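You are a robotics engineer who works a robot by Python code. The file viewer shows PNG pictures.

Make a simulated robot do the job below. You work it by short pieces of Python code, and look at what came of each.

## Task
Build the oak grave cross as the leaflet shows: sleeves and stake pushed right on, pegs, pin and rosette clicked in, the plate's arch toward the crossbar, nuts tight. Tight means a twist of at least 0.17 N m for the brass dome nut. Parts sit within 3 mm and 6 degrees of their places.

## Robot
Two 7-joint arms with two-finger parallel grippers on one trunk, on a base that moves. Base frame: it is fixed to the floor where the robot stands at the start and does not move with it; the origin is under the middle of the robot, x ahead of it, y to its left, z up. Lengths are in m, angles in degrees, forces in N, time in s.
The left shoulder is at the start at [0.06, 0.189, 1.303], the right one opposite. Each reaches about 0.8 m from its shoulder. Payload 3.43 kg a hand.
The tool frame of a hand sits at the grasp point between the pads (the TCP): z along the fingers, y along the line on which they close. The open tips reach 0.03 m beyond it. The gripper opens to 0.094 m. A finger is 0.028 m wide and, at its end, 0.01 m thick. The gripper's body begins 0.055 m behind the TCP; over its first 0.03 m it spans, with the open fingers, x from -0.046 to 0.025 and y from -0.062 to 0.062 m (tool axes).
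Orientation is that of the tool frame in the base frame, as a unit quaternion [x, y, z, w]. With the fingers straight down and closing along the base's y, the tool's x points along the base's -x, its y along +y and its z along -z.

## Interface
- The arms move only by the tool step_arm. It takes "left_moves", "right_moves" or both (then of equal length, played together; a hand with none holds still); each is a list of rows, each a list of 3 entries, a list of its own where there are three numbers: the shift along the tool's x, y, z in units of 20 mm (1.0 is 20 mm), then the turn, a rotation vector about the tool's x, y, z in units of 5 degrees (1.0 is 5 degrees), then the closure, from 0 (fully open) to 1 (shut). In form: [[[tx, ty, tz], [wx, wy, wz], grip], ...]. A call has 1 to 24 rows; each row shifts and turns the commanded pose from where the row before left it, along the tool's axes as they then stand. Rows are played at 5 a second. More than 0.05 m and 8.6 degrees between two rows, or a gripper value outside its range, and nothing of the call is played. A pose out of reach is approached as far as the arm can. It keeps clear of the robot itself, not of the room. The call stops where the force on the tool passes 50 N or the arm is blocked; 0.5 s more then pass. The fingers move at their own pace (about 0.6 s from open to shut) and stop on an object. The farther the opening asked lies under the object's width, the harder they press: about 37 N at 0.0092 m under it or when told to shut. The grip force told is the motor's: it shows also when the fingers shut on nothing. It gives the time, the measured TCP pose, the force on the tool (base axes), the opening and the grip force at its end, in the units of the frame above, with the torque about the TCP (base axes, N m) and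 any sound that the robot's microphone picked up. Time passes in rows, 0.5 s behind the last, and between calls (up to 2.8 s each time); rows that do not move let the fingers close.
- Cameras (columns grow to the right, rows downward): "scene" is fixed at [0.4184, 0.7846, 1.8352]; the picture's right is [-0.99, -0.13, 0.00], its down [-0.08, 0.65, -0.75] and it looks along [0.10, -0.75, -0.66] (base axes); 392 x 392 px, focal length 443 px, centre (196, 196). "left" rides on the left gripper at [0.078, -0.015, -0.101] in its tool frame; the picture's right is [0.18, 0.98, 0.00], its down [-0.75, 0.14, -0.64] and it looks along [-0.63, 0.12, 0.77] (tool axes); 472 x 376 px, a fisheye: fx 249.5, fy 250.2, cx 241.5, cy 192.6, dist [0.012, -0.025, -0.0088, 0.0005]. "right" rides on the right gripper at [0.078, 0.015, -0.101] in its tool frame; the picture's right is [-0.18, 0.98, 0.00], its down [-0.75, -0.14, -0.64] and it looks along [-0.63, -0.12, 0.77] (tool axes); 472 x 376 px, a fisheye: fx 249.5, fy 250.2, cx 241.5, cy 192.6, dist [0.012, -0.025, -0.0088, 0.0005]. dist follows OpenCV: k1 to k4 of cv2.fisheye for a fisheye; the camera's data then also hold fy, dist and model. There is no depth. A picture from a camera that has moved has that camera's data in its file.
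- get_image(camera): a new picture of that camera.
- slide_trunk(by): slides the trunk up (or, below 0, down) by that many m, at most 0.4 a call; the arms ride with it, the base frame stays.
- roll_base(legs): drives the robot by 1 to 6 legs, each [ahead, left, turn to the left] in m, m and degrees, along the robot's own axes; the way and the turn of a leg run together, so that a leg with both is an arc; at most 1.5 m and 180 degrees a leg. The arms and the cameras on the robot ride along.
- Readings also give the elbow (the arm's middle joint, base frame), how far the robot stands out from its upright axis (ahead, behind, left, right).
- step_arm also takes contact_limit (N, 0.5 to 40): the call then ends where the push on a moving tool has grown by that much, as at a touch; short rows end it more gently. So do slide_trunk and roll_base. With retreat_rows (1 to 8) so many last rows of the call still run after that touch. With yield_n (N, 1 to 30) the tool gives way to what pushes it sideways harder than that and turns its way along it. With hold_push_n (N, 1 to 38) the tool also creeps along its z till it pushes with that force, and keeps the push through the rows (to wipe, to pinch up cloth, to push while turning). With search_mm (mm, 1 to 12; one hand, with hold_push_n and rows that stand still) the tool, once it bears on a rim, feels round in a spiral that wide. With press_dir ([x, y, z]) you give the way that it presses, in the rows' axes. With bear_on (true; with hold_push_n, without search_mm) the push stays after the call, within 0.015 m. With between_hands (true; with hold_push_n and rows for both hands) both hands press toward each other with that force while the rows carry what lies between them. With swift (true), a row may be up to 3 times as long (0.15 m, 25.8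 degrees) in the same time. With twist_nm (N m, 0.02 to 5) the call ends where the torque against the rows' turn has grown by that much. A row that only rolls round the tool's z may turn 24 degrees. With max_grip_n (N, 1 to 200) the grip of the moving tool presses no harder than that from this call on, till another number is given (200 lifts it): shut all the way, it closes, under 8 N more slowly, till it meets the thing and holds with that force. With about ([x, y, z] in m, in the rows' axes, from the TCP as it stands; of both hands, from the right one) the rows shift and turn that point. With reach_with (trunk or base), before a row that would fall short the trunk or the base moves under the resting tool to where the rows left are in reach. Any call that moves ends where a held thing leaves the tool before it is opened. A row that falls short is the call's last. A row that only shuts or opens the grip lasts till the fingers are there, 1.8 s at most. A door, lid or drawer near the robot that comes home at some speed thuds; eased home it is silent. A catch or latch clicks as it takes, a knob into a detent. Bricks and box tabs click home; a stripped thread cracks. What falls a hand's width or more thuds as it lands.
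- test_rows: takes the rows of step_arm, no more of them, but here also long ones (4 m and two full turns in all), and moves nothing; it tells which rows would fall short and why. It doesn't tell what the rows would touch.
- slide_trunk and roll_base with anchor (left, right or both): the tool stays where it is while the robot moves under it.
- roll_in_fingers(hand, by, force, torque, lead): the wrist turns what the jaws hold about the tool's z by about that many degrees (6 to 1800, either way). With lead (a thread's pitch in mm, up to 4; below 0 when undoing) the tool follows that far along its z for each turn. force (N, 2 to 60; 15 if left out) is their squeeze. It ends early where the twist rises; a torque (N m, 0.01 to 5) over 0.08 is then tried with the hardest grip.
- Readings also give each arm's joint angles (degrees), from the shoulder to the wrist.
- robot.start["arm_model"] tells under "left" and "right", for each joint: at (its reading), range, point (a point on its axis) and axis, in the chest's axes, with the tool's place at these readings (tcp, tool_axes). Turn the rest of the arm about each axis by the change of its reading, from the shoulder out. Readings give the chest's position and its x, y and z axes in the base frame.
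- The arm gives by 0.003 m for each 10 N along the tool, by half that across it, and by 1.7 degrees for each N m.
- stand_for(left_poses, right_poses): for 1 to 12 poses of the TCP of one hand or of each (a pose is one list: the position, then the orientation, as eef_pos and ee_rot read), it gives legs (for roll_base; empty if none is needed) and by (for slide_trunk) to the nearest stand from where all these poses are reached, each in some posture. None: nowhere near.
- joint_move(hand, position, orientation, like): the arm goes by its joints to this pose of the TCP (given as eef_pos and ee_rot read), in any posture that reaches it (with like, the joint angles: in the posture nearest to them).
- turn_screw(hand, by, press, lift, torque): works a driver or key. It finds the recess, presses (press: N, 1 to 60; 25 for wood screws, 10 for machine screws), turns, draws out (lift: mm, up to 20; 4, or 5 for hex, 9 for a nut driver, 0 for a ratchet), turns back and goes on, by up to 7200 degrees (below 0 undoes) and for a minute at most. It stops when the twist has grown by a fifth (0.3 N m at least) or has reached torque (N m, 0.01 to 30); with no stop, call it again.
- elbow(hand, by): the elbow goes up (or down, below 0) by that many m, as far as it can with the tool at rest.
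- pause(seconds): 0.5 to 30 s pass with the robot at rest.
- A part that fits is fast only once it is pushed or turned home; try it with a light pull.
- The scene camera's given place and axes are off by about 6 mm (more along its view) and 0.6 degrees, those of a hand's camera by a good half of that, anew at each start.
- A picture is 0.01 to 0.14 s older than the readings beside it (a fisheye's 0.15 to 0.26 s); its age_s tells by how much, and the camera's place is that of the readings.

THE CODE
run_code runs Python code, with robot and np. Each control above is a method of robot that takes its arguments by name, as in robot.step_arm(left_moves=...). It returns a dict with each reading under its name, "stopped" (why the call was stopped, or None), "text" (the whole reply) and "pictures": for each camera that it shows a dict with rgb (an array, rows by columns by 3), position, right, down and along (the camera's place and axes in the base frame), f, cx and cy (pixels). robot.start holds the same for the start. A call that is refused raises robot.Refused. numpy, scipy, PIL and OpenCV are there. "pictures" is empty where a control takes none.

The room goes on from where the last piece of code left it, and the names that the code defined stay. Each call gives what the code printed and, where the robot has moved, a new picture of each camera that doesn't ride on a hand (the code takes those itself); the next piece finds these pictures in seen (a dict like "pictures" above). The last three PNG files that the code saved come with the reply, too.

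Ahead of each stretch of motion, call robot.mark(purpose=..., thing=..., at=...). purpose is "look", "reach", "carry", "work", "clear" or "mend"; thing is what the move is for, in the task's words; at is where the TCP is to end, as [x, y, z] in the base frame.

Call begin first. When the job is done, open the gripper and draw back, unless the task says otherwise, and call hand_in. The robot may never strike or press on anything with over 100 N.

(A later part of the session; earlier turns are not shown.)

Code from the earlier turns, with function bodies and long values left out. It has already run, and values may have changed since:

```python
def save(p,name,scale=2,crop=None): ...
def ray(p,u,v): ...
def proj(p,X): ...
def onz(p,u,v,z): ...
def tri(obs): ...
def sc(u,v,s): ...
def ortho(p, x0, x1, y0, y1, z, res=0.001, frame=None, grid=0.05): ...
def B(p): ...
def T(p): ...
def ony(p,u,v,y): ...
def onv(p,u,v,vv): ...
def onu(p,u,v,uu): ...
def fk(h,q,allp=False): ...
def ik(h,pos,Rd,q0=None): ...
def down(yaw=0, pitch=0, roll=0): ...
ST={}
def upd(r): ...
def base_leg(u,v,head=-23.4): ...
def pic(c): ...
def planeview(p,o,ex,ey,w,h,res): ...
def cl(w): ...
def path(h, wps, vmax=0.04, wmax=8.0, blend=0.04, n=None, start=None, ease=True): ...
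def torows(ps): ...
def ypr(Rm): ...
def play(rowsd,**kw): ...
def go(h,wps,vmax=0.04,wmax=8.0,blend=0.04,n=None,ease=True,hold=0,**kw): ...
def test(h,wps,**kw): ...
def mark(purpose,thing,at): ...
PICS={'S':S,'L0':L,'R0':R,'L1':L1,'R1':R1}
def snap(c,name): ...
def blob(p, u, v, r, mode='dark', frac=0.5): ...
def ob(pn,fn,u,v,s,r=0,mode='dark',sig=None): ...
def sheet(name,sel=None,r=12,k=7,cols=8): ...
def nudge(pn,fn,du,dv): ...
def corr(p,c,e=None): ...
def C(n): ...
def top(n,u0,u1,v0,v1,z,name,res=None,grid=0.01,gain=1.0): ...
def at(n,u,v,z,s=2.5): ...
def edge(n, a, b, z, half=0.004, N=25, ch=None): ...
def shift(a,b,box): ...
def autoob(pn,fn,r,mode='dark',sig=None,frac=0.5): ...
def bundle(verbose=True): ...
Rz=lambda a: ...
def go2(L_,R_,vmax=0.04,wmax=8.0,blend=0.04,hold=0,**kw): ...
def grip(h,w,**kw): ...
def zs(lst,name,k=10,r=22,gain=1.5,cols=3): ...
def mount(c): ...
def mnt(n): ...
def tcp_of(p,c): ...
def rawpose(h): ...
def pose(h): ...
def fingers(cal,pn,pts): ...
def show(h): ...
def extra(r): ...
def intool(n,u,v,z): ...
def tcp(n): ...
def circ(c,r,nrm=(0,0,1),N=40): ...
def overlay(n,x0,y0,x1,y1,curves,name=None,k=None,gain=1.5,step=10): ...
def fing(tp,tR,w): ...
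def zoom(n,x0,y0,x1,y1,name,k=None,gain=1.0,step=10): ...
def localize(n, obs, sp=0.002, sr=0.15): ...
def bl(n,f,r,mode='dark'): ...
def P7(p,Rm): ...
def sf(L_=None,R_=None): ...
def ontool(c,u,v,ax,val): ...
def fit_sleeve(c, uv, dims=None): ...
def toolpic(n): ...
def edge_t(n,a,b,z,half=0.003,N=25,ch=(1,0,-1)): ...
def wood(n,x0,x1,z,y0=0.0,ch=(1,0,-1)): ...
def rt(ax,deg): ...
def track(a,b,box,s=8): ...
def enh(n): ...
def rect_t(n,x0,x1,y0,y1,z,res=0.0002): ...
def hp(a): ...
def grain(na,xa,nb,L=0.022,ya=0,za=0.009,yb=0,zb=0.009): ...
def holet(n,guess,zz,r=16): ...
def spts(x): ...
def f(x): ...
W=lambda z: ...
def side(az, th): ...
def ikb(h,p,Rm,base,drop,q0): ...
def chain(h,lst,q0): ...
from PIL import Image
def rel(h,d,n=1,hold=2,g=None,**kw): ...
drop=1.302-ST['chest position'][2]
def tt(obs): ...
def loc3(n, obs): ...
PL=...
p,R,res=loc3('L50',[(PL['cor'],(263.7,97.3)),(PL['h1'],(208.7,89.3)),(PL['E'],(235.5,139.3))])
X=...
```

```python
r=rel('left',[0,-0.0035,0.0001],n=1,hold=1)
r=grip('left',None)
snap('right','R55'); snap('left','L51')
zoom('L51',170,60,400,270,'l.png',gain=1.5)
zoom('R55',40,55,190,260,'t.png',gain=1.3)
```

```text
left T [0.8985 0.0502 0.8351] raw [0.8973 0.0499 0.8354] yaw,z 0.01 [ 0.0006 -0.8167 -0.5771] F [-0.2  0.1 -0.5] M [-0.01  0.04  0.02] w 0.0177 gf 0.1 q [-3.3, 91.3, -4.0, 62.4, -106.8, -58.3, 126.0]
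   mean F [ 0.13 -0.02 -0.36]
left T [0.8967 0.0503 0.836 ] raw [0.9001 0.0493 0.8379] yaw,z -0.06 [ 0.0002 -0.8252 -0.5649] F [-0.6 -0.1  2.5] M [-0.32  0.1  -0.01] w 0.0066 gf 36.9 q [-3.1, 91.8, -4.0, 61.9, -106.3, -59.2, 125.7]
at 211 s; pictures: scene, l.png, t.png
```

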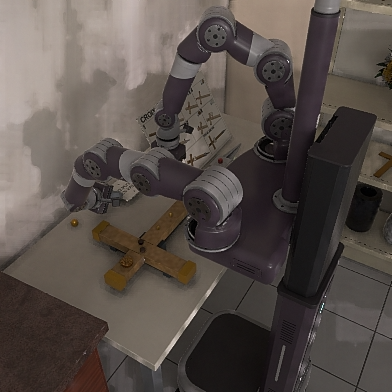

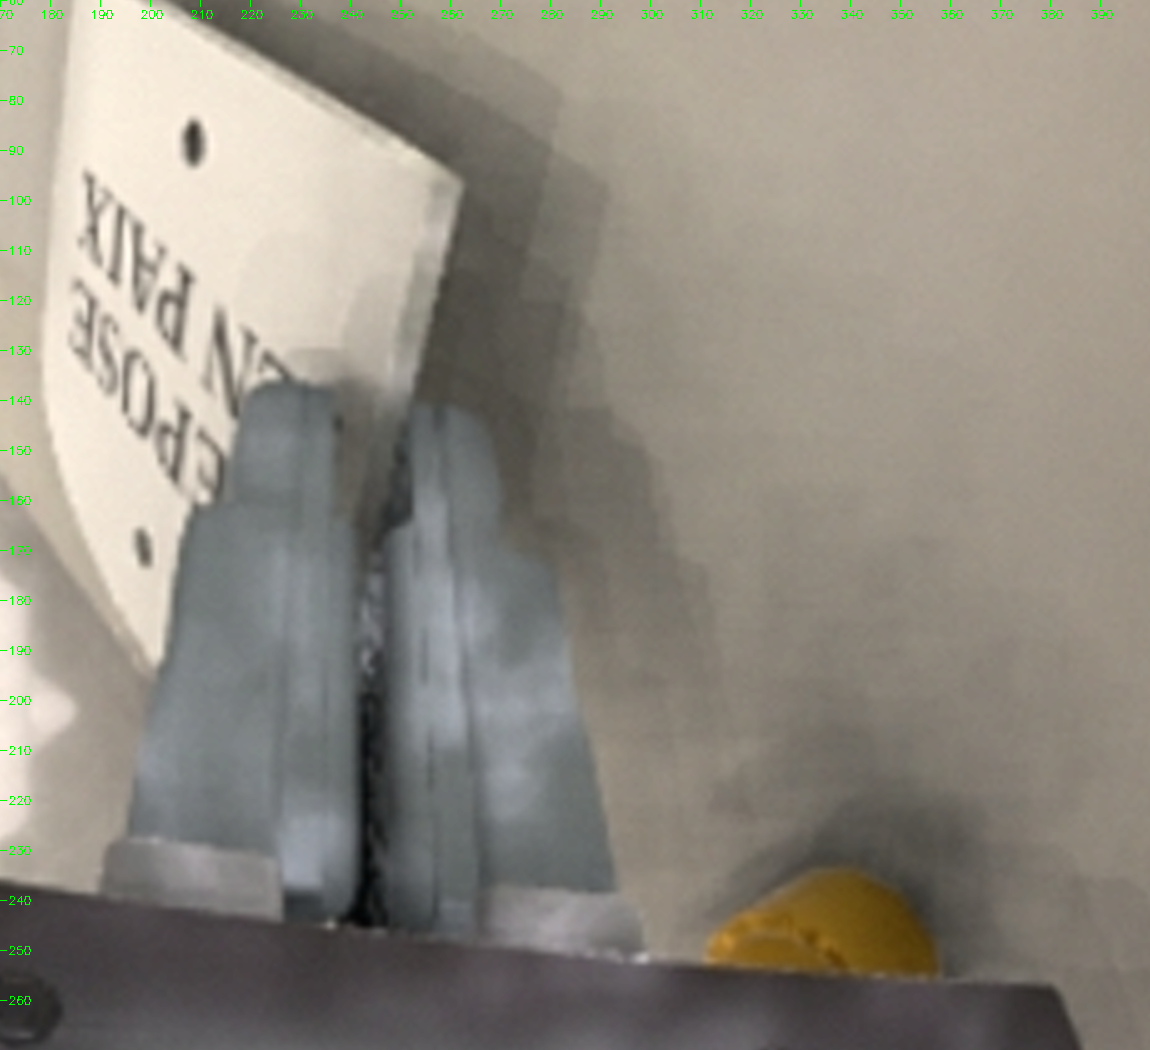

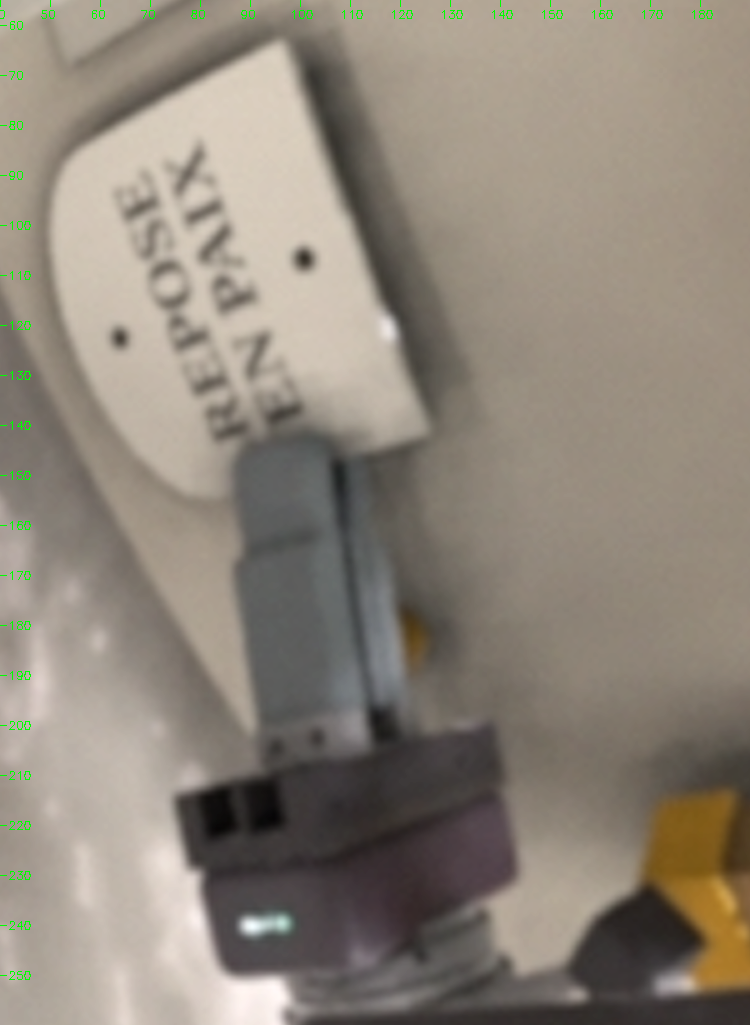

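```python
def tipose(tip,az,th):
    R=side(az,th); return np.array(tip)-R[:,2]*0.0315,R
mark('carry','plate',[0.60,0.078,0.858])
wp=[(*tipose([0.897,0.0245,0.843],-90,24),None),(*tipose([0.897,0.026,0.868],-90,15),None),(*tipose([0.89,0.03,0.905],-90,10),None)]
r=go('left',wp,vmax=0.012,wmax=4,blend=0.01,hold=2)
print(ST['left_mean force'])
snap('right','R56'); snap('left','L52')
zoom('L52',170,20,400,270,'l.png',gain=1.5)
zoom('R56',0,55,190,300,'t.png',gain=1.3)
```

```text
left T [0.8921 0.0595 0.9088] raw [0.8916 0.0586 0.9103] yaw,z 0.25 [ 0.0054 -0.9823 -0.187 ] F [-0.8  0.3 -1.9] M [0.06 0.04 0.01] w 0.0029 gf 37.3 q [1.8, 90.3, -2.1, 63.5, -96.1, -81.2, 118.0]
[0.23, 0.01, -0.62]
at 213 s; pictures: scene, l.png, t.png
```

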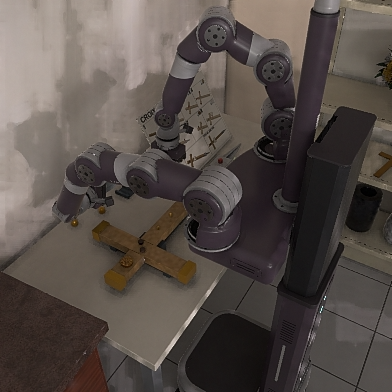

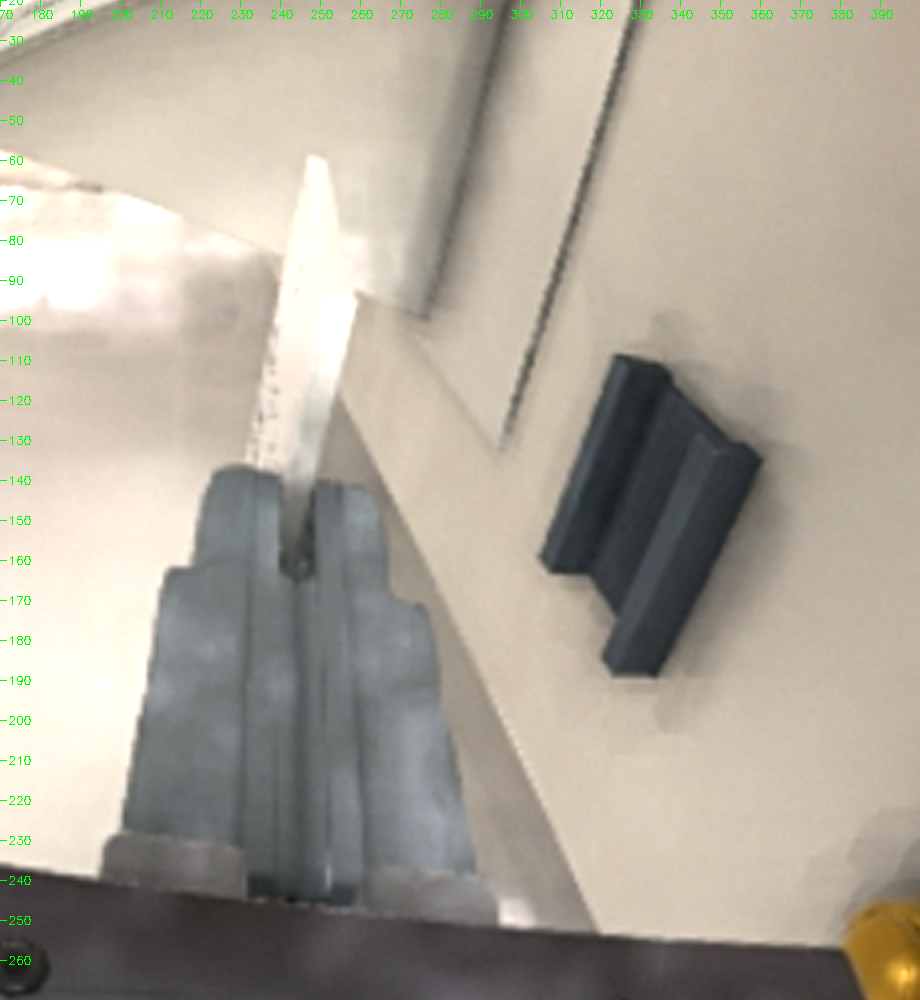

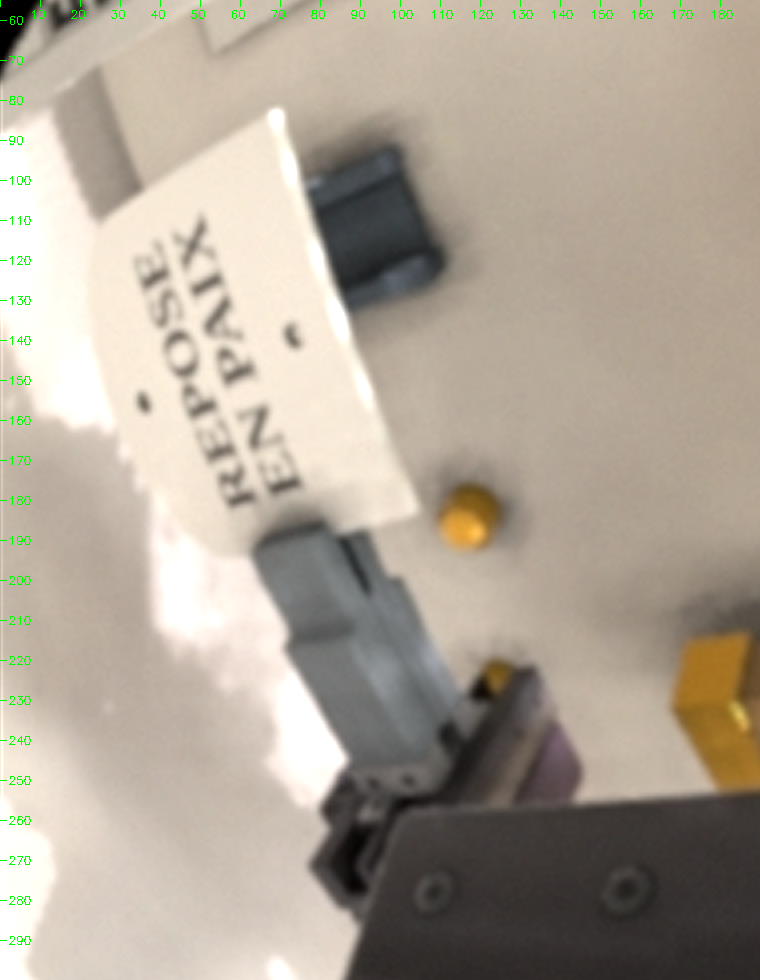

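```python
p,R=pose('left')
a=tt([('L52',255.5,92.5),('R56',104.5,182.8)]); b=tt([('L52',248,59),('R56',69,82.5)]); print(a,b)
print('tool',np.round(R.T@(a[0]-p),4),np.round(R.T@(b[0]-p),4))
def onplane(n,u,v,p0,nrm):
    c=C(n); o=T(c['position']); d=T(ray(c,u,v)); return o+d*((p0-o)@nrm)/(d@nrm)
for nm,(u,v) in dict(cn=(104.5,182.8),cf=(69,82.5),h1=(73.3,138.5),h2=(36,155.5),tipU=(81,185.5),tipU2=(63,192)).items():
    y=-0.002 if nm[0]!='t' else -0.011
    X=onplane('R56',u,v,p+R[:,1]*y,R[:,1]); print(nm,np.round(R.T@(X-p),4))
print('left only',np.round(ontool('left',255.5,92.5,0,0.043),4),np.round(ontool('left',248,59,0,0.043),4))
zoom('L52',220,45,280,175,'l.png',gain=1.0)
print(tt([('R51',187,151),('R52',277.5,136)]),tt([('R51',204,200),('R52',285,188)]))
```

```text
(array([0.848 , 0.0354, 0.9046]), [[-0.5, 0.4], [0.3, -0.2]]) (array([ 0.8487, -0.0727,  0.8849]), [[0.2, -0.2], [-0.2, 0.1]])
tool [ 0.0443 -0.0006  0.0242] [ 0.0442 -0.0014  0.1341]
cn [ 0.045  -0.002   0.0246]
cf [ 0.0449 -0.002   0.134 ]
h1 [ 0.0278 -0.002   0.0794]
h2 [-0.0426 -0.002   0.079 ]
tipU [ 0.0201 -0.011   0.0313]
tipU2 [-0.0121 -0.011   0.0293]
left only [0.043  0.0003 0.0295] [ 0.043  -0.0012  0.1402]
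(array([0.6689, 0.0446, 0.8611]), [[0.1, 0.8], [-0.1, -0.8]]) (array([0.6678, 0.1102, 0.8677]), [[0.1, 0.4], [-0.1, -0.5]])
at 213 s; pictures: l.png
```

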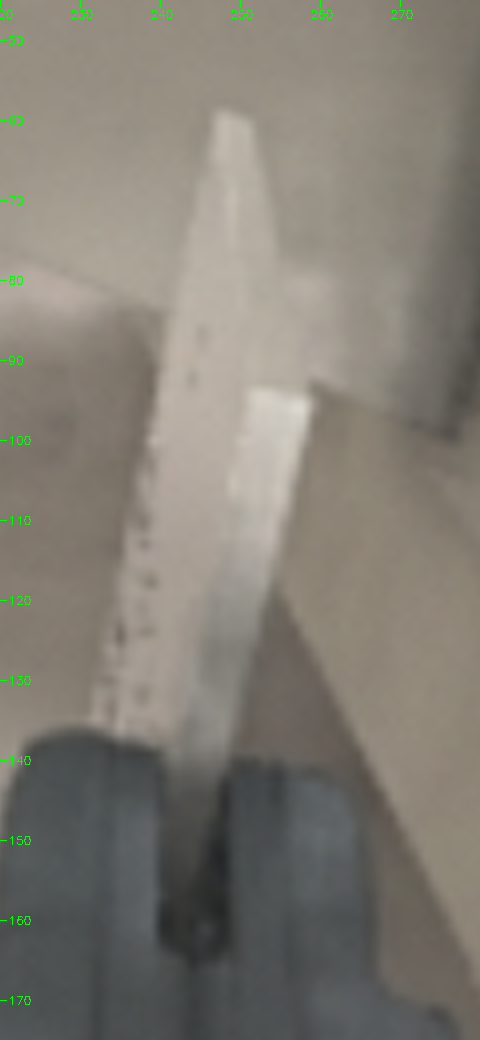

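```python
def campose(h,cam,R): return np.array(cam)-R@np.array([0.078,-0.015 if h=='left' else 0.015,-0.101]),R
def balls(h,q,off,plate=False):
    p,Rm,pts=fk(h,q,True); p=p+off; pts=pts+off; L=[]
    def cap(a,b,r,n=6): L.extend([(*(a+(b-a)*s),r) for s in np.linspace(0,1,n)])
    cap(pts[1],pts[2],0.06); cap(pts[2],pts[3],0.055); cap(pts[3],pts[4],0.05,3); cap(pts[4],pts[5],0.045); cap(pts[5],p+Rm@[0,0,-0.10],0.05)
    cap(p+Rm@[-0.01,-0.025,-0.085],p+Rm@[-0.01,0.025,-0.085],0.042,3); cap(p+Rm@[0,0,-0.05],p+Rm@[0,0,0.02],0.02)
    L.append((*(p+Rm@[0.078,-0.015 if h=='left' else 0.015,-0.101]),0.028))
    if plate:
        for x in (-0.06,-0.025,0.01,0.045):
            for z in (0.025,0.06,0.10,0.134): L.append((*(p+Rm@[x,0,z]),0.003))
    return np.array(L)
def simboth(Lw,Rw,Ls,Rs,base,ql,qr,vmax=0.04,wmax=8,plate=True):
    off=np.array([base[0],base[1],1.302-drop])
    n=max(len(path('left',Lw,vmax,wmax,start=Ls)),len(path('right',Rw,vmax,wmax,start=Rs)))-1
    for a,b in zip(path('left',Lw,vmax,wmax,n=n,start=Ls),path('right',Rw,vmax,wmax,n=n,start=Rs)):
        ql,el,al,_=ikb('left',a[0],a[1],base,drop,ql); qr,er,ar,_=ikb('right',b[0],b[1],base,drop,qr)
        A=balls('left',ql,off,plate); Bq=balls('right',qr,off); D=np.linalg.norm(A[:,None,:3]-Bq[None,:,:3],axis=2)-A[:,None,3]-Bq[None,:,3]
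        i,j=np.unravel_index(D.argmin(),D.shape)
        print(np.round(ql),np.round(qr),'err',round(el+al,1),round(er+ar,1),'d %.3f'%D.min(),i,j)
    return ql,qr
OBS=campose('right',[0.675,0.078,1.005],down(90,35)); print(OBS[0])
Ls=(np.array([0.635,0.06,0.94]),side(-90,8)); Rs=(np.array([0.48,0.0,0.992]),down(90))
Lw=[([0.605,0.055,0.93],side(-65,7),None),([0.562,0.05,0.915],side(-40,5),None)]
Rw=[([0.60,-0.04,1.02],down(90,8),None),([0.70,0.06,1.02],down(90,22),None),(OBS[0],OBS[1],None)]
ql,qr=simboth(Lw,Rw,Ls,Rs,(0.13,0.055),ST['left_joint angles'],ST['right_joint angles'])
print()
ql,qr=simboth([([0.58,0.07,0.90],side(-15,3),None),([0.592,0.077,0.878],side(0,1),None),([0.592,0.077,0.854],side(0,0),None)],[(OBS[0],OBS[1],None)],(np.array([0.562,0.05,0.915]),side(-40,5)),OBS,(0.13,0.055),ql,qr)
```

```text
[0.69   0.1998 0.967 ]
[  2.  81.   2.  77. -95. -83. 111.] [-24.  14.  34. 108.   0.  23. -66.] err 0.0 0.0 d 0.094 50 35
[  2.  80.   3.  79. -93. -82. 109.] [-22.  15.  33. 106.   2.  25. -70.] err 0.0 0.0 d 0.082 50 35
[  2.  78.   5.  83. -89. -81. 105.] [-18.  18.  31. 102.   6.  28. -78.] err 0.0 0.0 d 0.062 50 35
[  2.  76.   7.  87. -83. -81. 100.] [-13.  21.  29.  97.  10.  32. -85.] err 0.0 0.0 d 0.048 50 35
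[  1.  74.   9.  90. -78. -81.  96.] [-10.  25.  27.  90.  12.  37. -89.] err 0.0 0.0 d 0.049 50 35
[  1.  73.  11.  94. -72. -82.  92.] [-10.  30.  24.  84.  16.  41. -92.] err 0.0 0.0 d 0.048 35 35
[ -0.  72.  13.  97. -66. -83.  88.] [-11.  36.  22.  77.  20.  45. -94.] err 0.0 0.0 d 0.043 35 35
[ -2.  71.  15. 100. -61. -86.  85.] [-12.  42.  19.  69.  24.  49. -94.] err 0.0 0.0 d 0.056 35 35
[ -3.  71.  17. 102. -54. -89.  82.] [-13.  48.  16.  63.  27.  52. -94.] err 0.0 0.0 d 0.059 37 35
[ -6.  71.  19. 104. -48. -93.  80.] [-15.  53.  15.  58.  31.  52. -94.] err 0.0 0.0 d 0.067 37 35
[ -8.  71.  21. 106. -42. -97.  78.] [-17.  56.  15.  56.  35.  51. -95.] err 0.0 0.0 d 0.078 37 35
[ -11.   72.   22.  107.  -35. -101.   78.] [-20.  59.  14.  53.  40.  49. -95.] err 0.0 0.0 d 0.089 38 36
[ -15.   72.   23.  108.  -28. -105.   79.] [-22.  62.  14.  50.  43.  49. -96.] err 0.0 0.0 d 0.071 11 14
[ -17.   73.   24.  108.  -25. -107.   80.] [-23.  65.  13.  48.  45.  48. -96.] err 0.0 0.0 d 0.056 11 14

[ -17.   73.   24.  108.  -25. -107.   80.] [-23.  65.  13.  48.  45.  48. -96.] err 0.0 0.0 d 0.056 11 14
[ -18.   73.   24.  108.  -20. -109.   82.] [-23.  65.  13.  48.  45.  48. -96.] err 0.0 0.0 d 0.051 11 14
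[ -22.   74.   24.  107.  -10. -111.   86.] [-23.  65.  13.  48.  45.  48. -96.] err 0.0 0.0 d 0.042 11 14
[ -27.   75.   24.  106.    2. -111.   91.] [-23.  65.  13.  48.  45.  48. -96.] err 0.0 0.0 d 0.033 11 13
[ -31.   76.   24.  104.   14. -110.   96.] [-23.  65.  13.  48.  45.  48. -96.] err 0.0 0.0 d 0.027 11 13
[ -35.   78.   23.  101.   25. -107.   99.] [-23.  65.  13.  48.  45.  48. -96.] err 0.0 0.0 d 0.024 11 11
[ -39.   81.   22.   97.   36. -104.  101.] [-23.  65.  13.  48.  45.  48. -96.] err 0.0 0.0 d 0.026 11 11
[ -40.   84.   20.   92.   41. -102.  101.] [-23.  65.  13.  48.  45.  48. -96.] err 0.0 0.0 d 0.037 11 10
[ -40.   88.   19.   88.   41. -102.  100.] [-23.  65.  13.  48.  45.  48. -96.] err 0.0 0.0 d 0.053 11 10
at 213 s; pictures: none, as the robot has not moved
```

```python
r=go('left',[([0.855,0.062,0.94],side(-90,8),None)],vmax=0.03)
leg=base_leg(0.128,0.05); print(leg)
r=upd(robot.roll_base(legs=[leg])); extra(r); show('left'); show('right'); base=T([*ST['robot x, y, heading'][:2],0])[:2]; print(base,ST['robot x, y, heading'])
snap('right','R57'); snap('left','L53')
Image.fromarray(np.concatenate([PICS[k]['rgb'] for k in ['L53','R57']],axis=1)).resize((1888,752),Image.LANCZOS).save('l.png')
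print(track('L52','L53',(240,85,264,135)))
```

```text
left T [0.8532 0.0621 0.9406] raw [0.8529 0.0615 0.9413] yaw,z -0.18 [-0.003  -0.9901 -0.1401] F [-0.6 -0.2 -1.1] M [ 0.08 -0.02  0.  ] w 0.0029 gf 36.7 q [2.5, 79.9, 2.9, 77.8, -95.0, -83.2, 109.5]
[-0.21845566449614484, -0.004666759301308564, 0.10000000000000142]
left T [0.6365 0.0582 0.9387] raw [0.6376 0.0588 0.9403] yaw,z -0.22 [-0.0043 -0.9899 -0.1416] F [-0.1  1.2 -0.6] M [ 0.07 -0.04  0.  ] w 0.0029 gf 36.4 q [2.5, 80.2, 2.8, 77.5, -95.1, -83.2, 109.7]
right T [ 0.4817 -0.0028  0.99  ] raw [ 0.4808 -0.0017  0.9888] yaw,z 89.66 [-0.0022  0.0013 -1.    ] F [ 0.7 -0.3 -0.3] M [-0.04  0.01 -0.02] w 0.0001 gf 28.1 q [-25.1, 14.1, 34.8, 109.2, 0.0, 21.7, -64.7]
[0.1335 0.0548] [0.1443, -0.0027, -23.8]
(-0.5, 1.0, 0.788)
at 216 s; pictures: scene, l.png
```

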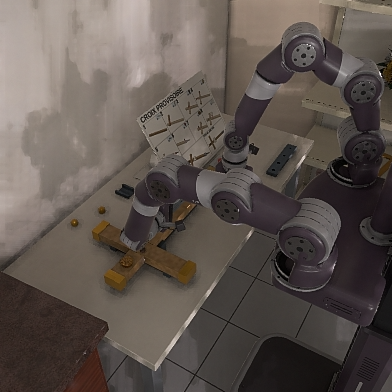

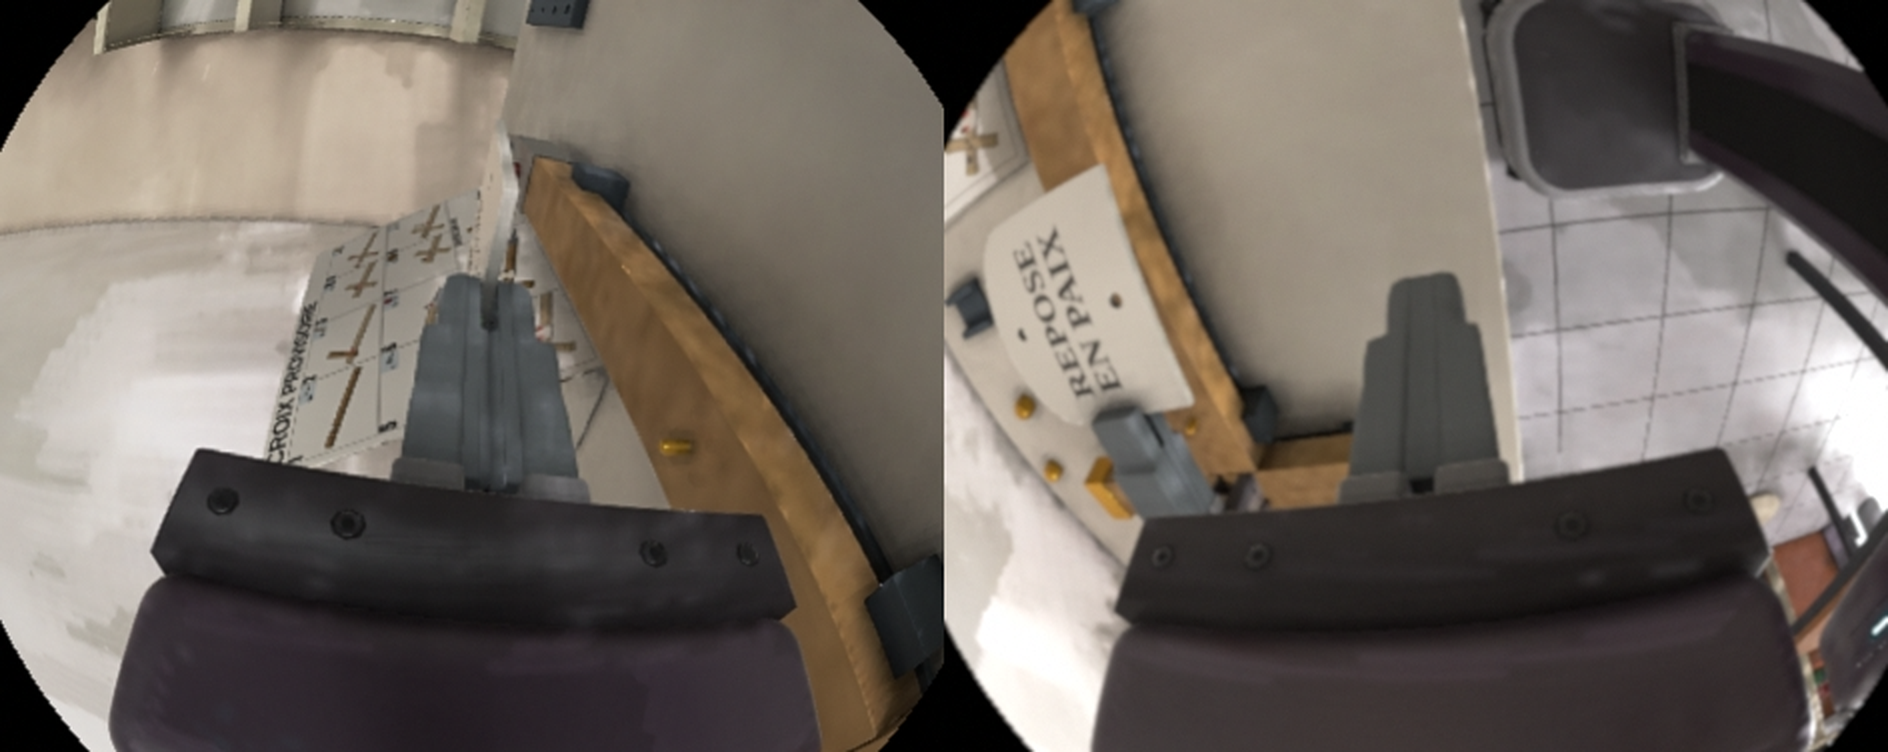

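```python
OBS=campose('right',[0.673,0.068,1.005],down(90,35))
Lw=[([0.607,0.052,0.93],side(-67,7),None),([0.568,0.043,0.915],side(-44,5),None)]
Rw=[([0.60,-0.045,1.02],down(90,8),None),([0.70,0.05,1.02],down(90,22),None),(OBS[0],OBS[1],None)]
n=max(len(path('left',Lw)),len(path('right',Rw)))-1
rl=torows(path('left',Lw,n=n)); rr=torows(path('right',Rw,n=n))
t=robot.test_rows(left_moves=rl,right_moves=rr); print(t['text'])
```

```text
every row is in reach
at 216 s; pictures: scene
```

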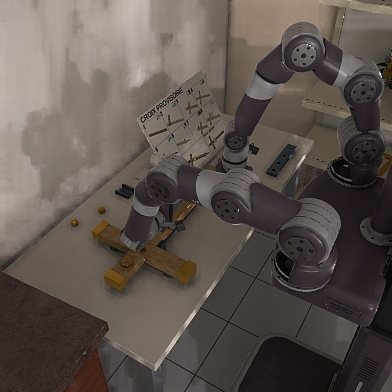

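```python
mark('carry','plate',[0.592,0.077,0.854])
r=go2(Lw,Rw,hold=2)
snap('right','R58'); snap('left','L54')
save(PICS['R58'],'t.png',3); save(PICS['L54'],'l.png',2)
```

```text
left T [0.5658 0.0437 0.9156] raw [0.5673 0.0426 0.917 ] yaw,z 46.07 [ 0.7175 -0.6909 -0.0886] F [-0.8 -0.6 -0.8] M [ 0.04  0.04 -0.02] w 0.0029 gf 37.1 q [-14.5, 72.0, 24.6, 106.3, -30.2, -105.0, 78.3]
right T [0.6853 0.1906 0.9687] raw [0.6856 0.1905 0.9678] yaw,z 89.99 [ 0.0013  0.5718 -0.8204] F [ 0.3 -0.4 -0.9] M [-0.02  0.    0.03] w 0.0001 gf 28.7 q [-23.3, 60.2, 17.3, 51.4, 46.6, 46.1, -98.8]
at 220 s; pictures: scene, t.png, l.png
```

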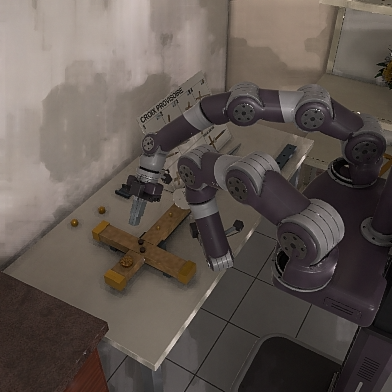

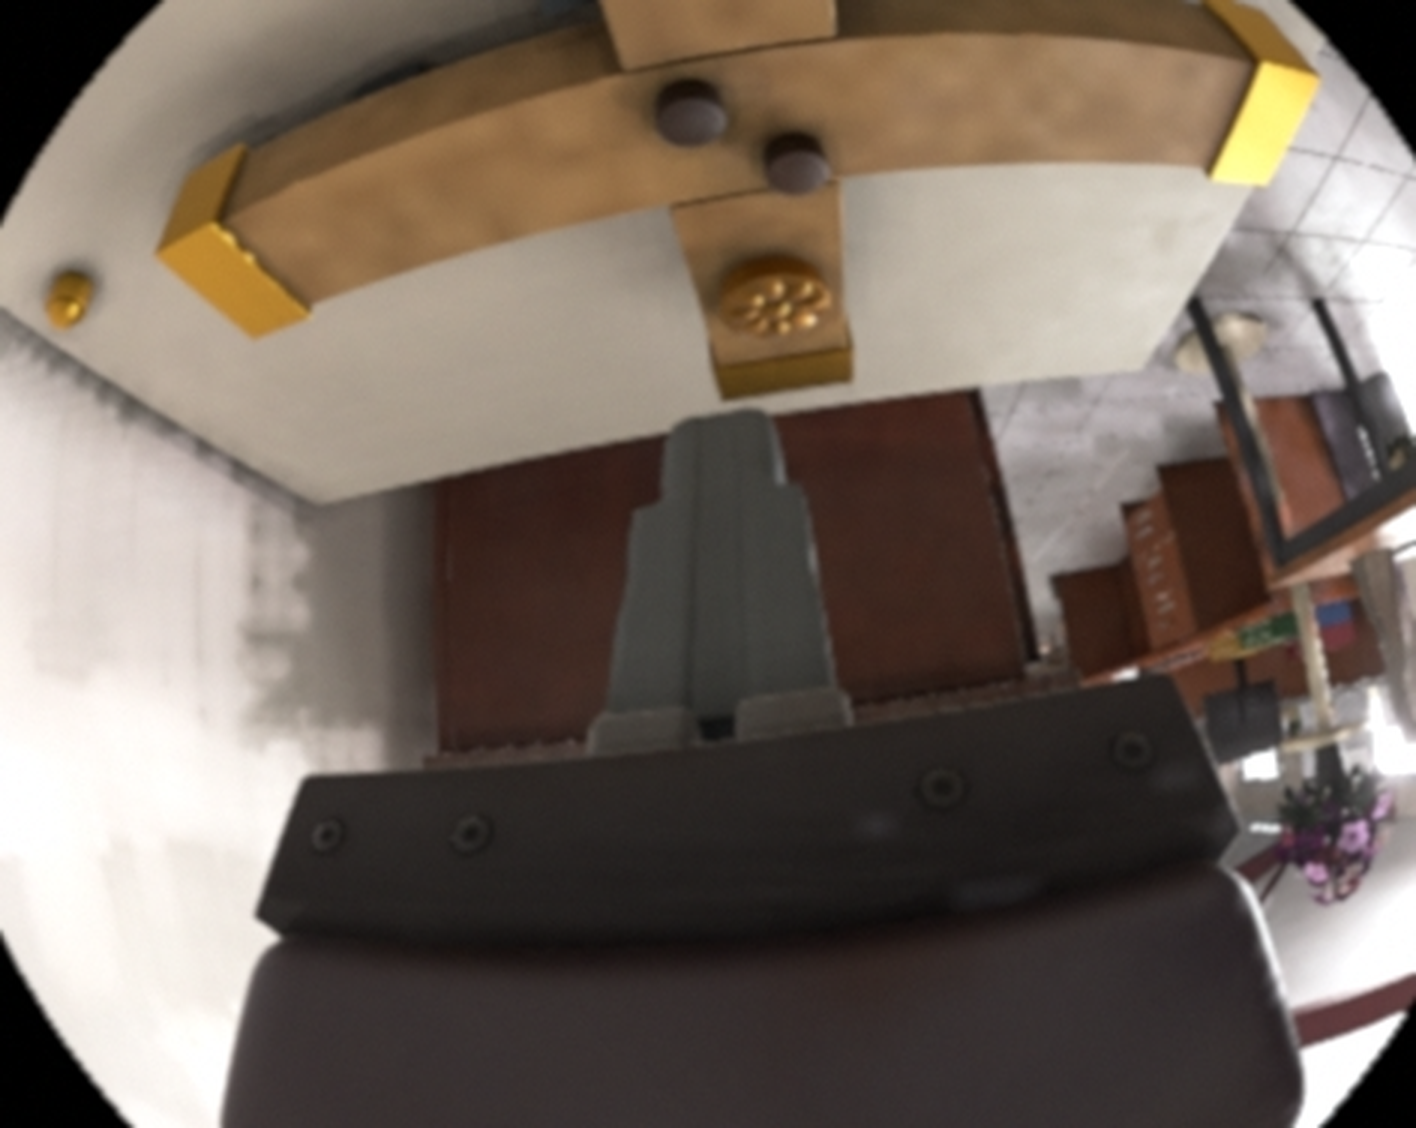

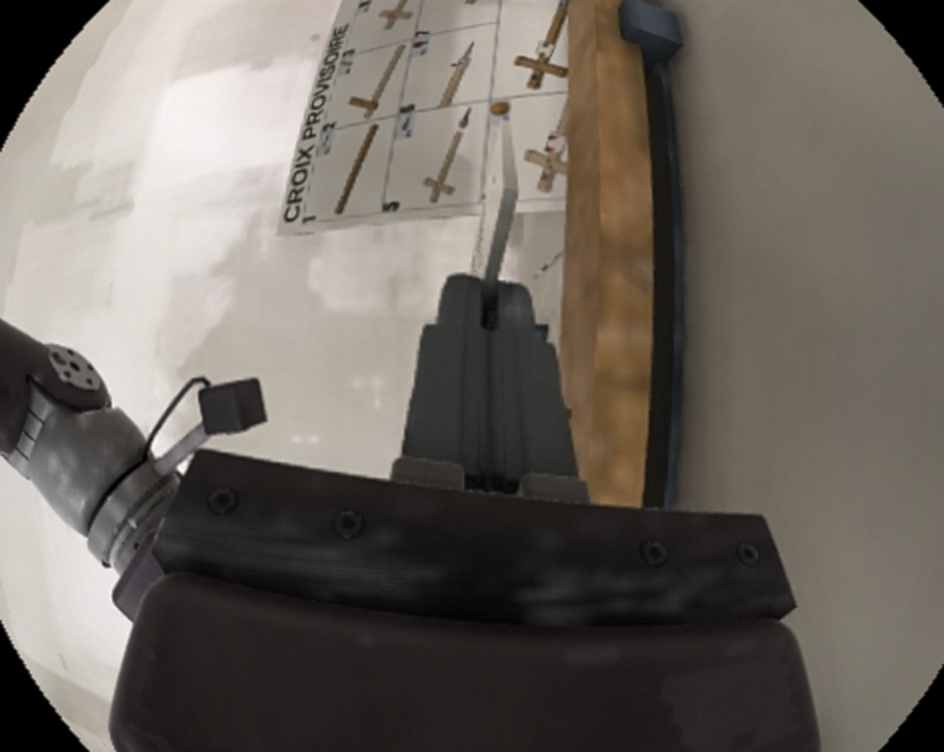

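```python
OBS=campose('right',[0.672,0.022,1.055],down(90,0)); print(OBS[0])
Ls=pose('left'); Rs=pose('right')
ql,qr=simboth([(Ls[0],Ls[1],None)],[(OBS[0],OBS[1],None)],Ls,Rs,base,ST['left_joint angles'],ST['right_joint angles'])
print()
ql,qr=simboth([([0.577,0.058,0.895],side(-25,3),None),([0.592,0.077,0.878],side(0,1),None),([0.592,0.077,0.854],side(0,0),None)],[(OBS[0],OBS[1],None)],Ls,OBS,base,ql,qr)
test('right',[(OBS[0],OBS[1],cl(0.06))])
```

```text
[0.687 0.1   0.954]
[ -15.   72.   24.  106.  -30. -104.   79.] [-23.  60.  17.  51.  46.  47. -99.] err 0.0 0.0 d 0.067 11 14
[ -15.   72.   24.  106.  -30. -104.   79.] [-23.  60.  16.  52.  42.  47. -95.] err 0.0 0.0 d 0.067 11 14
[ -15.   72.   24.  106.  -30. -104.   79.] [-23.  60.  15.  53.  32.  47. -88.] err 0.0 0.0 d 0.067 11 14
[ -15.   72.   24.  106.  -30. -104.   79.] [-24.  60.  13.  53.  22.  49. -80.] err 0.0 0.0 d 0.065 11 14
[ -15.   72.   24.  106.  -30. -104.   79.] [-24.  61.  12.  52.  12.  51. -73.] err 0.0 0.0 d 0.062 11 14
[ -15.   72.   24.  106.  -30. -104.   79.] [-25.  62.  11.  51.   4.  54. -67.] err 0.0 0.0 d 0.054 37 35
[ -15.   72.   24.  106.  -30. -104.   79.] [-25.  65.   7.  54.   0.  55. -65.] err 0.0 0.0 d 0.047 38 35

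[ -15.   72.   24.  106.  -30. -104.   79.] [-25.  65.   6.  54.   0.  55. -65.] err 0.0 0.0 d 0.047 38 35
[ -17.   73.   25.  106.  -25. -106.   80.] [-25.  65.   6.  54.   0.  55. -65.] err 0.0 0.0 d 0.041 38 35
[ -21.   74.   25.  105.  -15. -109.   84.] [-25.  65.   6.  54.   0.  55. -65.] err 0.0 0.0 d 0.034 38 35
[ -26.   76.   25.  103.   -2. -111.   89.] [-25.  65.   6.  54.   0.  55. -65.] err 0.0 0.0 d 0.030 38 35
[ -30.   78.   25.  101.   12. -111.   94.] [-25.  65.   6.  54.   0.  55. -65.] err 0.0 0.0 d 0.027 39 35
[ -35.   79.   24.   98.   24. -108.   99.] [-25.  65.   6.  54.   0.  55. -65.] err 0.0 0.0 d 0.029 39 35
[ -39.   81.   23.   96.   35. -104.  101.] [-25.  65.   6.  54.   0.  55. -65.] err 0.0 0.0 d 0.033 43 35
[ -41.   83.   22.   92.   42. -102.  101.] [-25.  65.   6.  54.   0.  55. -65.] err 0.0 0.0 d 0.042 43 35
[ -41.   87.   21.   88.   42. -102.  101.] [-25.  65.   6.  54.   0.  55. -65.] err 0.0 0.0 d 0.057 43 35
every row is in reach
at 220 s; pictures: scene
```

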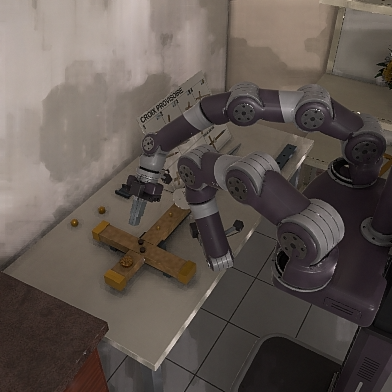

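```python
OBS=campose('right',[0.668,0.014,1.052],down(90,2)); print(OBS[0])
mark('look','plate',OBS[0])
r=go('right',[(OBS[0],OBS[1],cl(0.06))],hold=2)
snap('right','R59'); snap('left','L55')
save(PICS['R59'],'t.png',3)
```

```text
[0.683  0.0955 0.9538]
right T [0.6834 0.0935 0.9528] raw [0.6818 0.0947 0.9528] yaw,z 90.06 [ 0.0028  0.0356 -0.9994] F [ 0.8 -0.3  0.7] M [0.04 0.01 0.02] w 0.06 gf 0.0 q [-24.8, 60.3, 12.4, 54.7, 2.1, 51.5, -66.9]
at 221 s; pictures: scene, t.png
```

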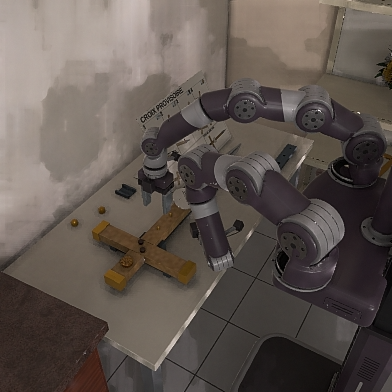

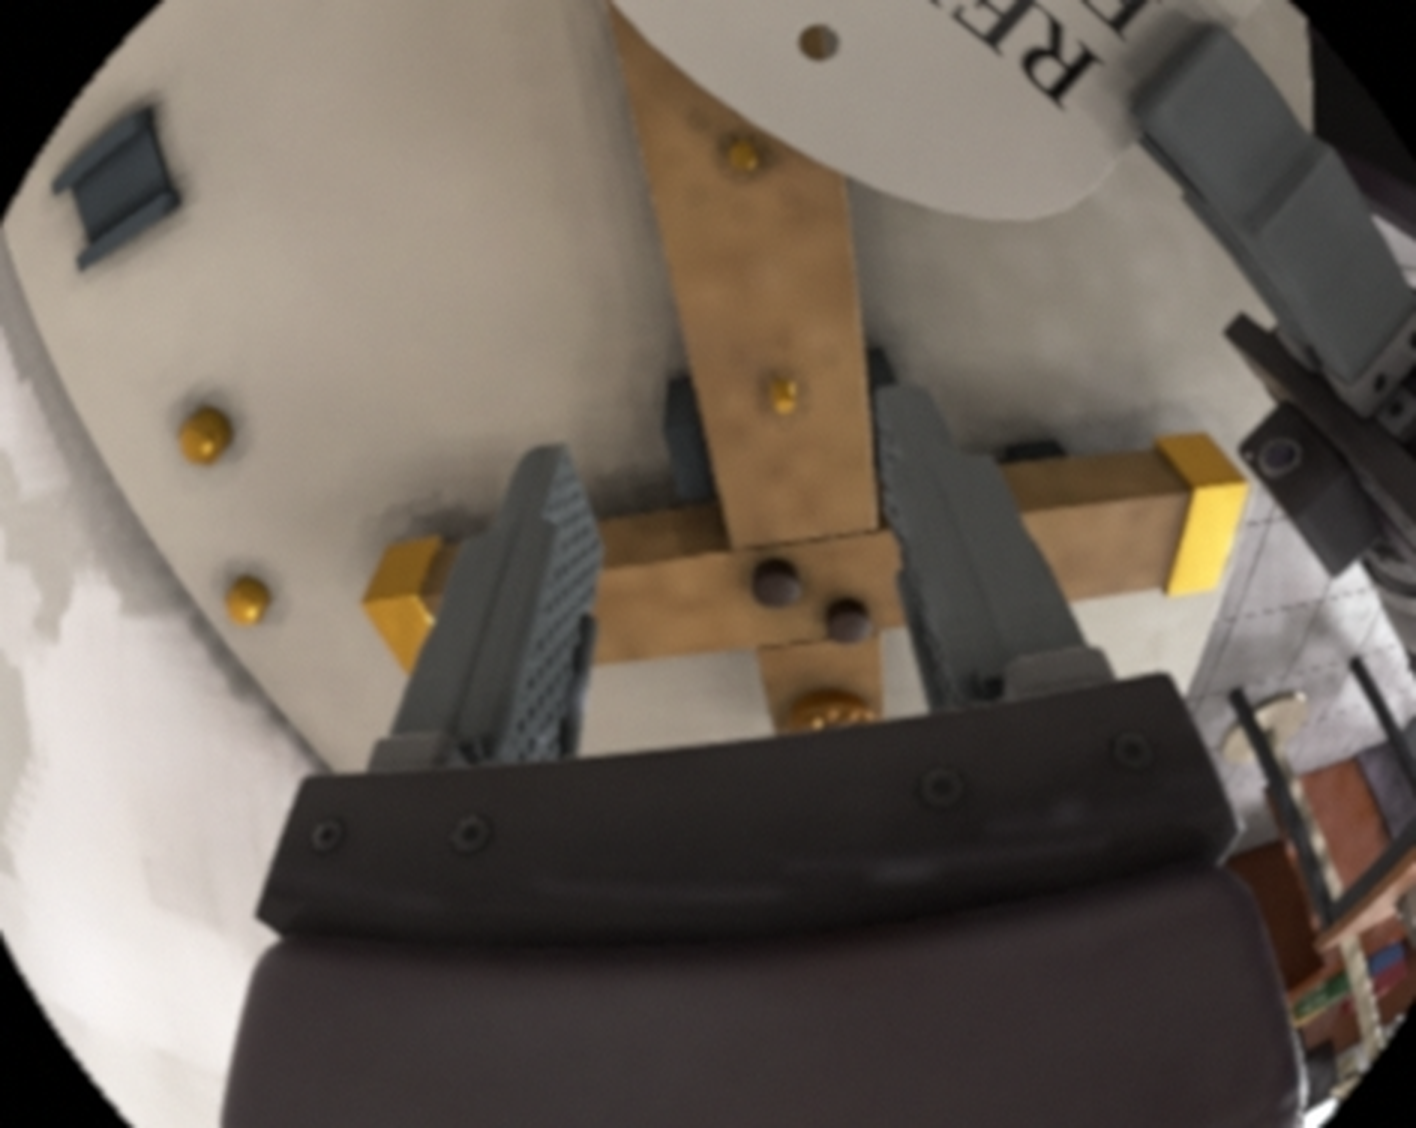

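```python
def avg(c,name,n=4):
    ps=[robot.get_image(camera=c)['pictures'][c]['rgb'].astype(float) for _ in range(n-1)]
    p=snap(c,name); p['rgb']=np.round((sum(ps)+p['rgb'])/n).astype(np.uint8); return p
avg('right','R59')
a=zoom('R59',228,35,268,70,None,k=16,gain=1.5,step=5); b=zoom('R59',241,114,281,149,None,k=16,gain=1.5,step=5); c=zoom('R59',253,0,293,35,None,k=16,gain=1.5,step=5)
d=zoom('L53',318,206,358,241,None,k=16,gain=1.8,step=5)
Image.fromarray(np.concatenate([np.concatenate([a,b],1),np.concatenate([c,d],1)],0)).save('t.png')
```

```text
at 221 s; pictures: t.png
```

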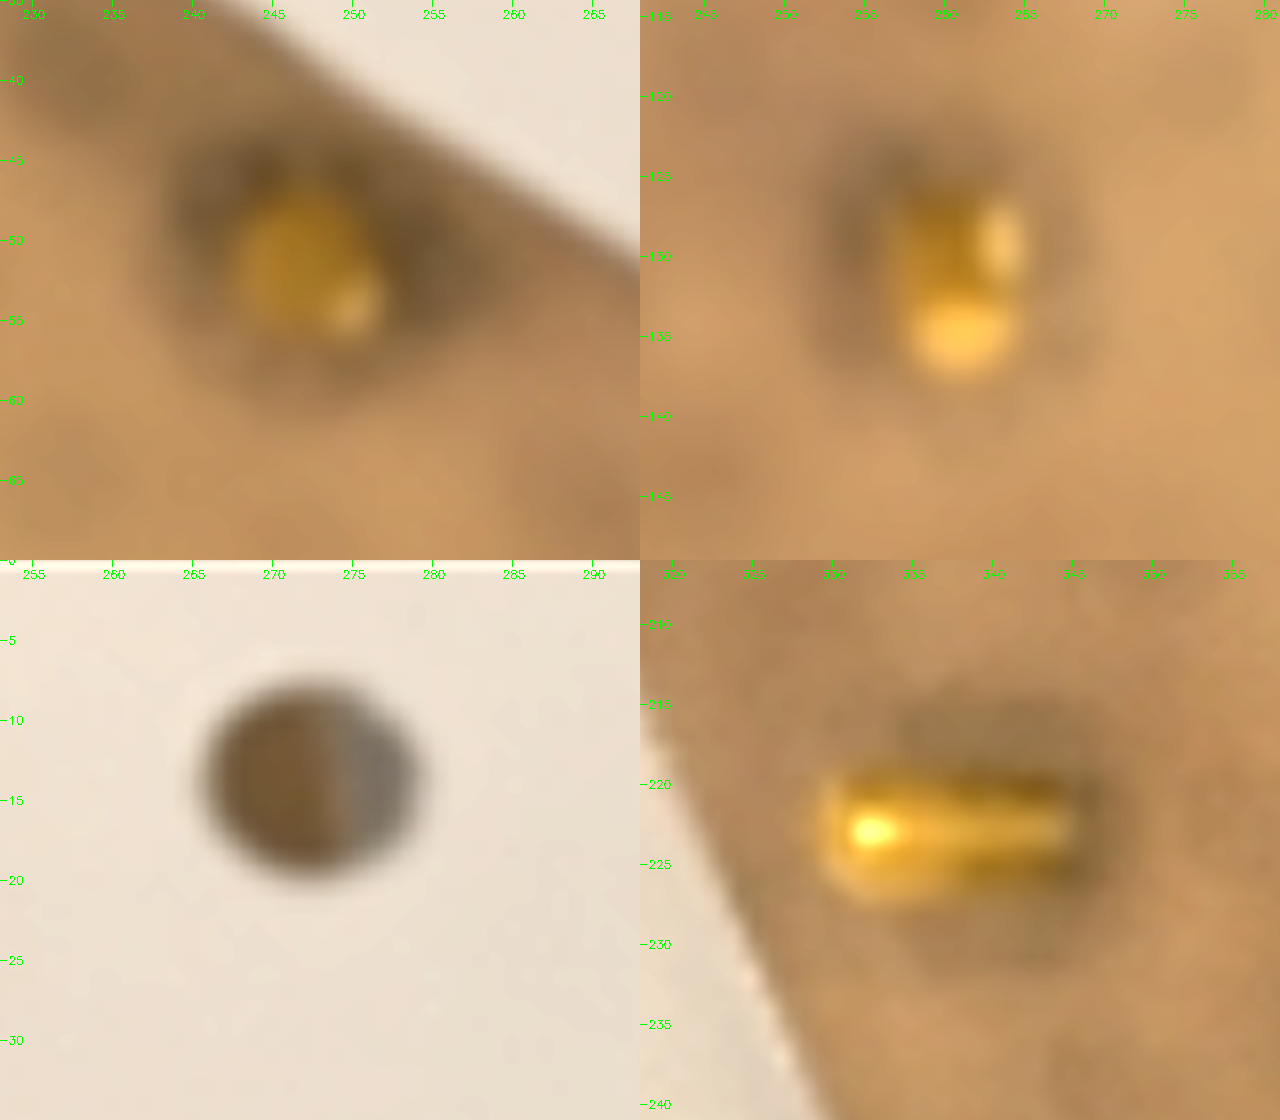

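```python
S1=T(onz(C('R59'),247.2,51.5,0.858)); S2=T(onz(C('R59'),260.7,131.3,0.858)); print(np.round(S1,4),np.round(S2,4),np.linalg.norm(S2-S1))
for z in (0.862,0.864,0.866,0.868): print(z,np.round(T(onz(C('R59'),261,134.0,z)),4))
print('L53 stud',tt([('L53',332,223),('R59',247.3,52.7)]),tt([('L53',343.5,222.7),('R59',247.1,50.2)]))
p,R=pose('left')
X=onplane('R59',272.4,13.9,p-R[:,1]*0.002,R[:,1]); print('hole2',np.round(X,4),np.round(R.T@(X-p),4))
print('wood edges',[np.round(T(onz(C('R59'),u,v,0.8514)),4) for u,v in [(207,15),(243.5,182.5),(282.5,62),(293,176)]])
for n in ('R58','R59'):
    print(n,'pegs',[np.round(T(onz(C(n),u,v,0.860)),4) for u,v in ({'R58':[(230,40),(265.5,56.5)],'R59':[(258.5,196),(282,208)]}[n])])
```

```text
[0.6703 0.0447 0.858 ] [0.6709 0.1144 0.858 ] 0.06975156015278752
0.862 [0.671  0.1149 0.862 ]
0.864 [0.671  0.1138 0.864 ]
0.866 [0.671  0.1127 0.866 ]
0.868 [0.671  0.1115 0.868 ]
L53 stud (array([0.6716, 0.0465, 0.859 ]), [[0.3, -2.1], [-1.3, 1.6]]) (array([0.6714, 0.0465, 0.8481]), [[0.3, -2.0], [-1.2, 1.5]])
hole2 [0.6536 0.0164 0.9107] [-0.041  -0.002   0.0824]
wood edges [array([0.6937, 0.0107, 0.8514]), array([0.6967, 0.1735, 0.8514]), array([0.6447, 0.0586, 0.8514]), array([0.6453, 0.1745, 0.8514])]
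R58 pegs [array([0.6823, 0.1887, 0.86  ]), array([0.6588, 0.2121, 0.86  ])]
R59 pegs [array([0.6835, 0.1872, 0.86  ]), array([0.6606, 0.21  , 0.86  ])]
at 221 s; pictures: none, as the robot has not moved
```

```python
mark('carry','plate',[0.590,0.076,0.857])
Lw=[([0.577,0.058,0.897],side(-25,3.5),None),([0.590,0.076,0.882],side(-0.8,2.5),None),([0.590,0.076,0.8745],side(-0.8,2.5),None)]
test('left',Lw)
r=go('left',Lw,vmax=0.02,wmax=7,blend=0.01,hold=2)
avg('right','R60'); snap('left','L56')
zoom('R60',160,0,400,200,'t.png',gain=1.3); save(PICS['L56'],'l.png',2.5)
print('cam drift',track('R59','R60',(248,182,292,216)))
```

```text
every row is in reach
left T [0.5908 0.0747 0.8746] raw [0.5918 0.0738 0.8762] yaw,z 88.96 [ 0.9989 -0.0184 -0.0427] F [ 0.4 -0.5 -0.6] M [ 0.01  0.11 -0.03] w 0.0029 gf 36.6 q [-40.5, 81.2, 23.0, 93.6, 40.5, -101.4, 101.9]
cam drift (0.25, 0.5, 0.996)
at 224 s; pictures: scene, t.png, l.png
```

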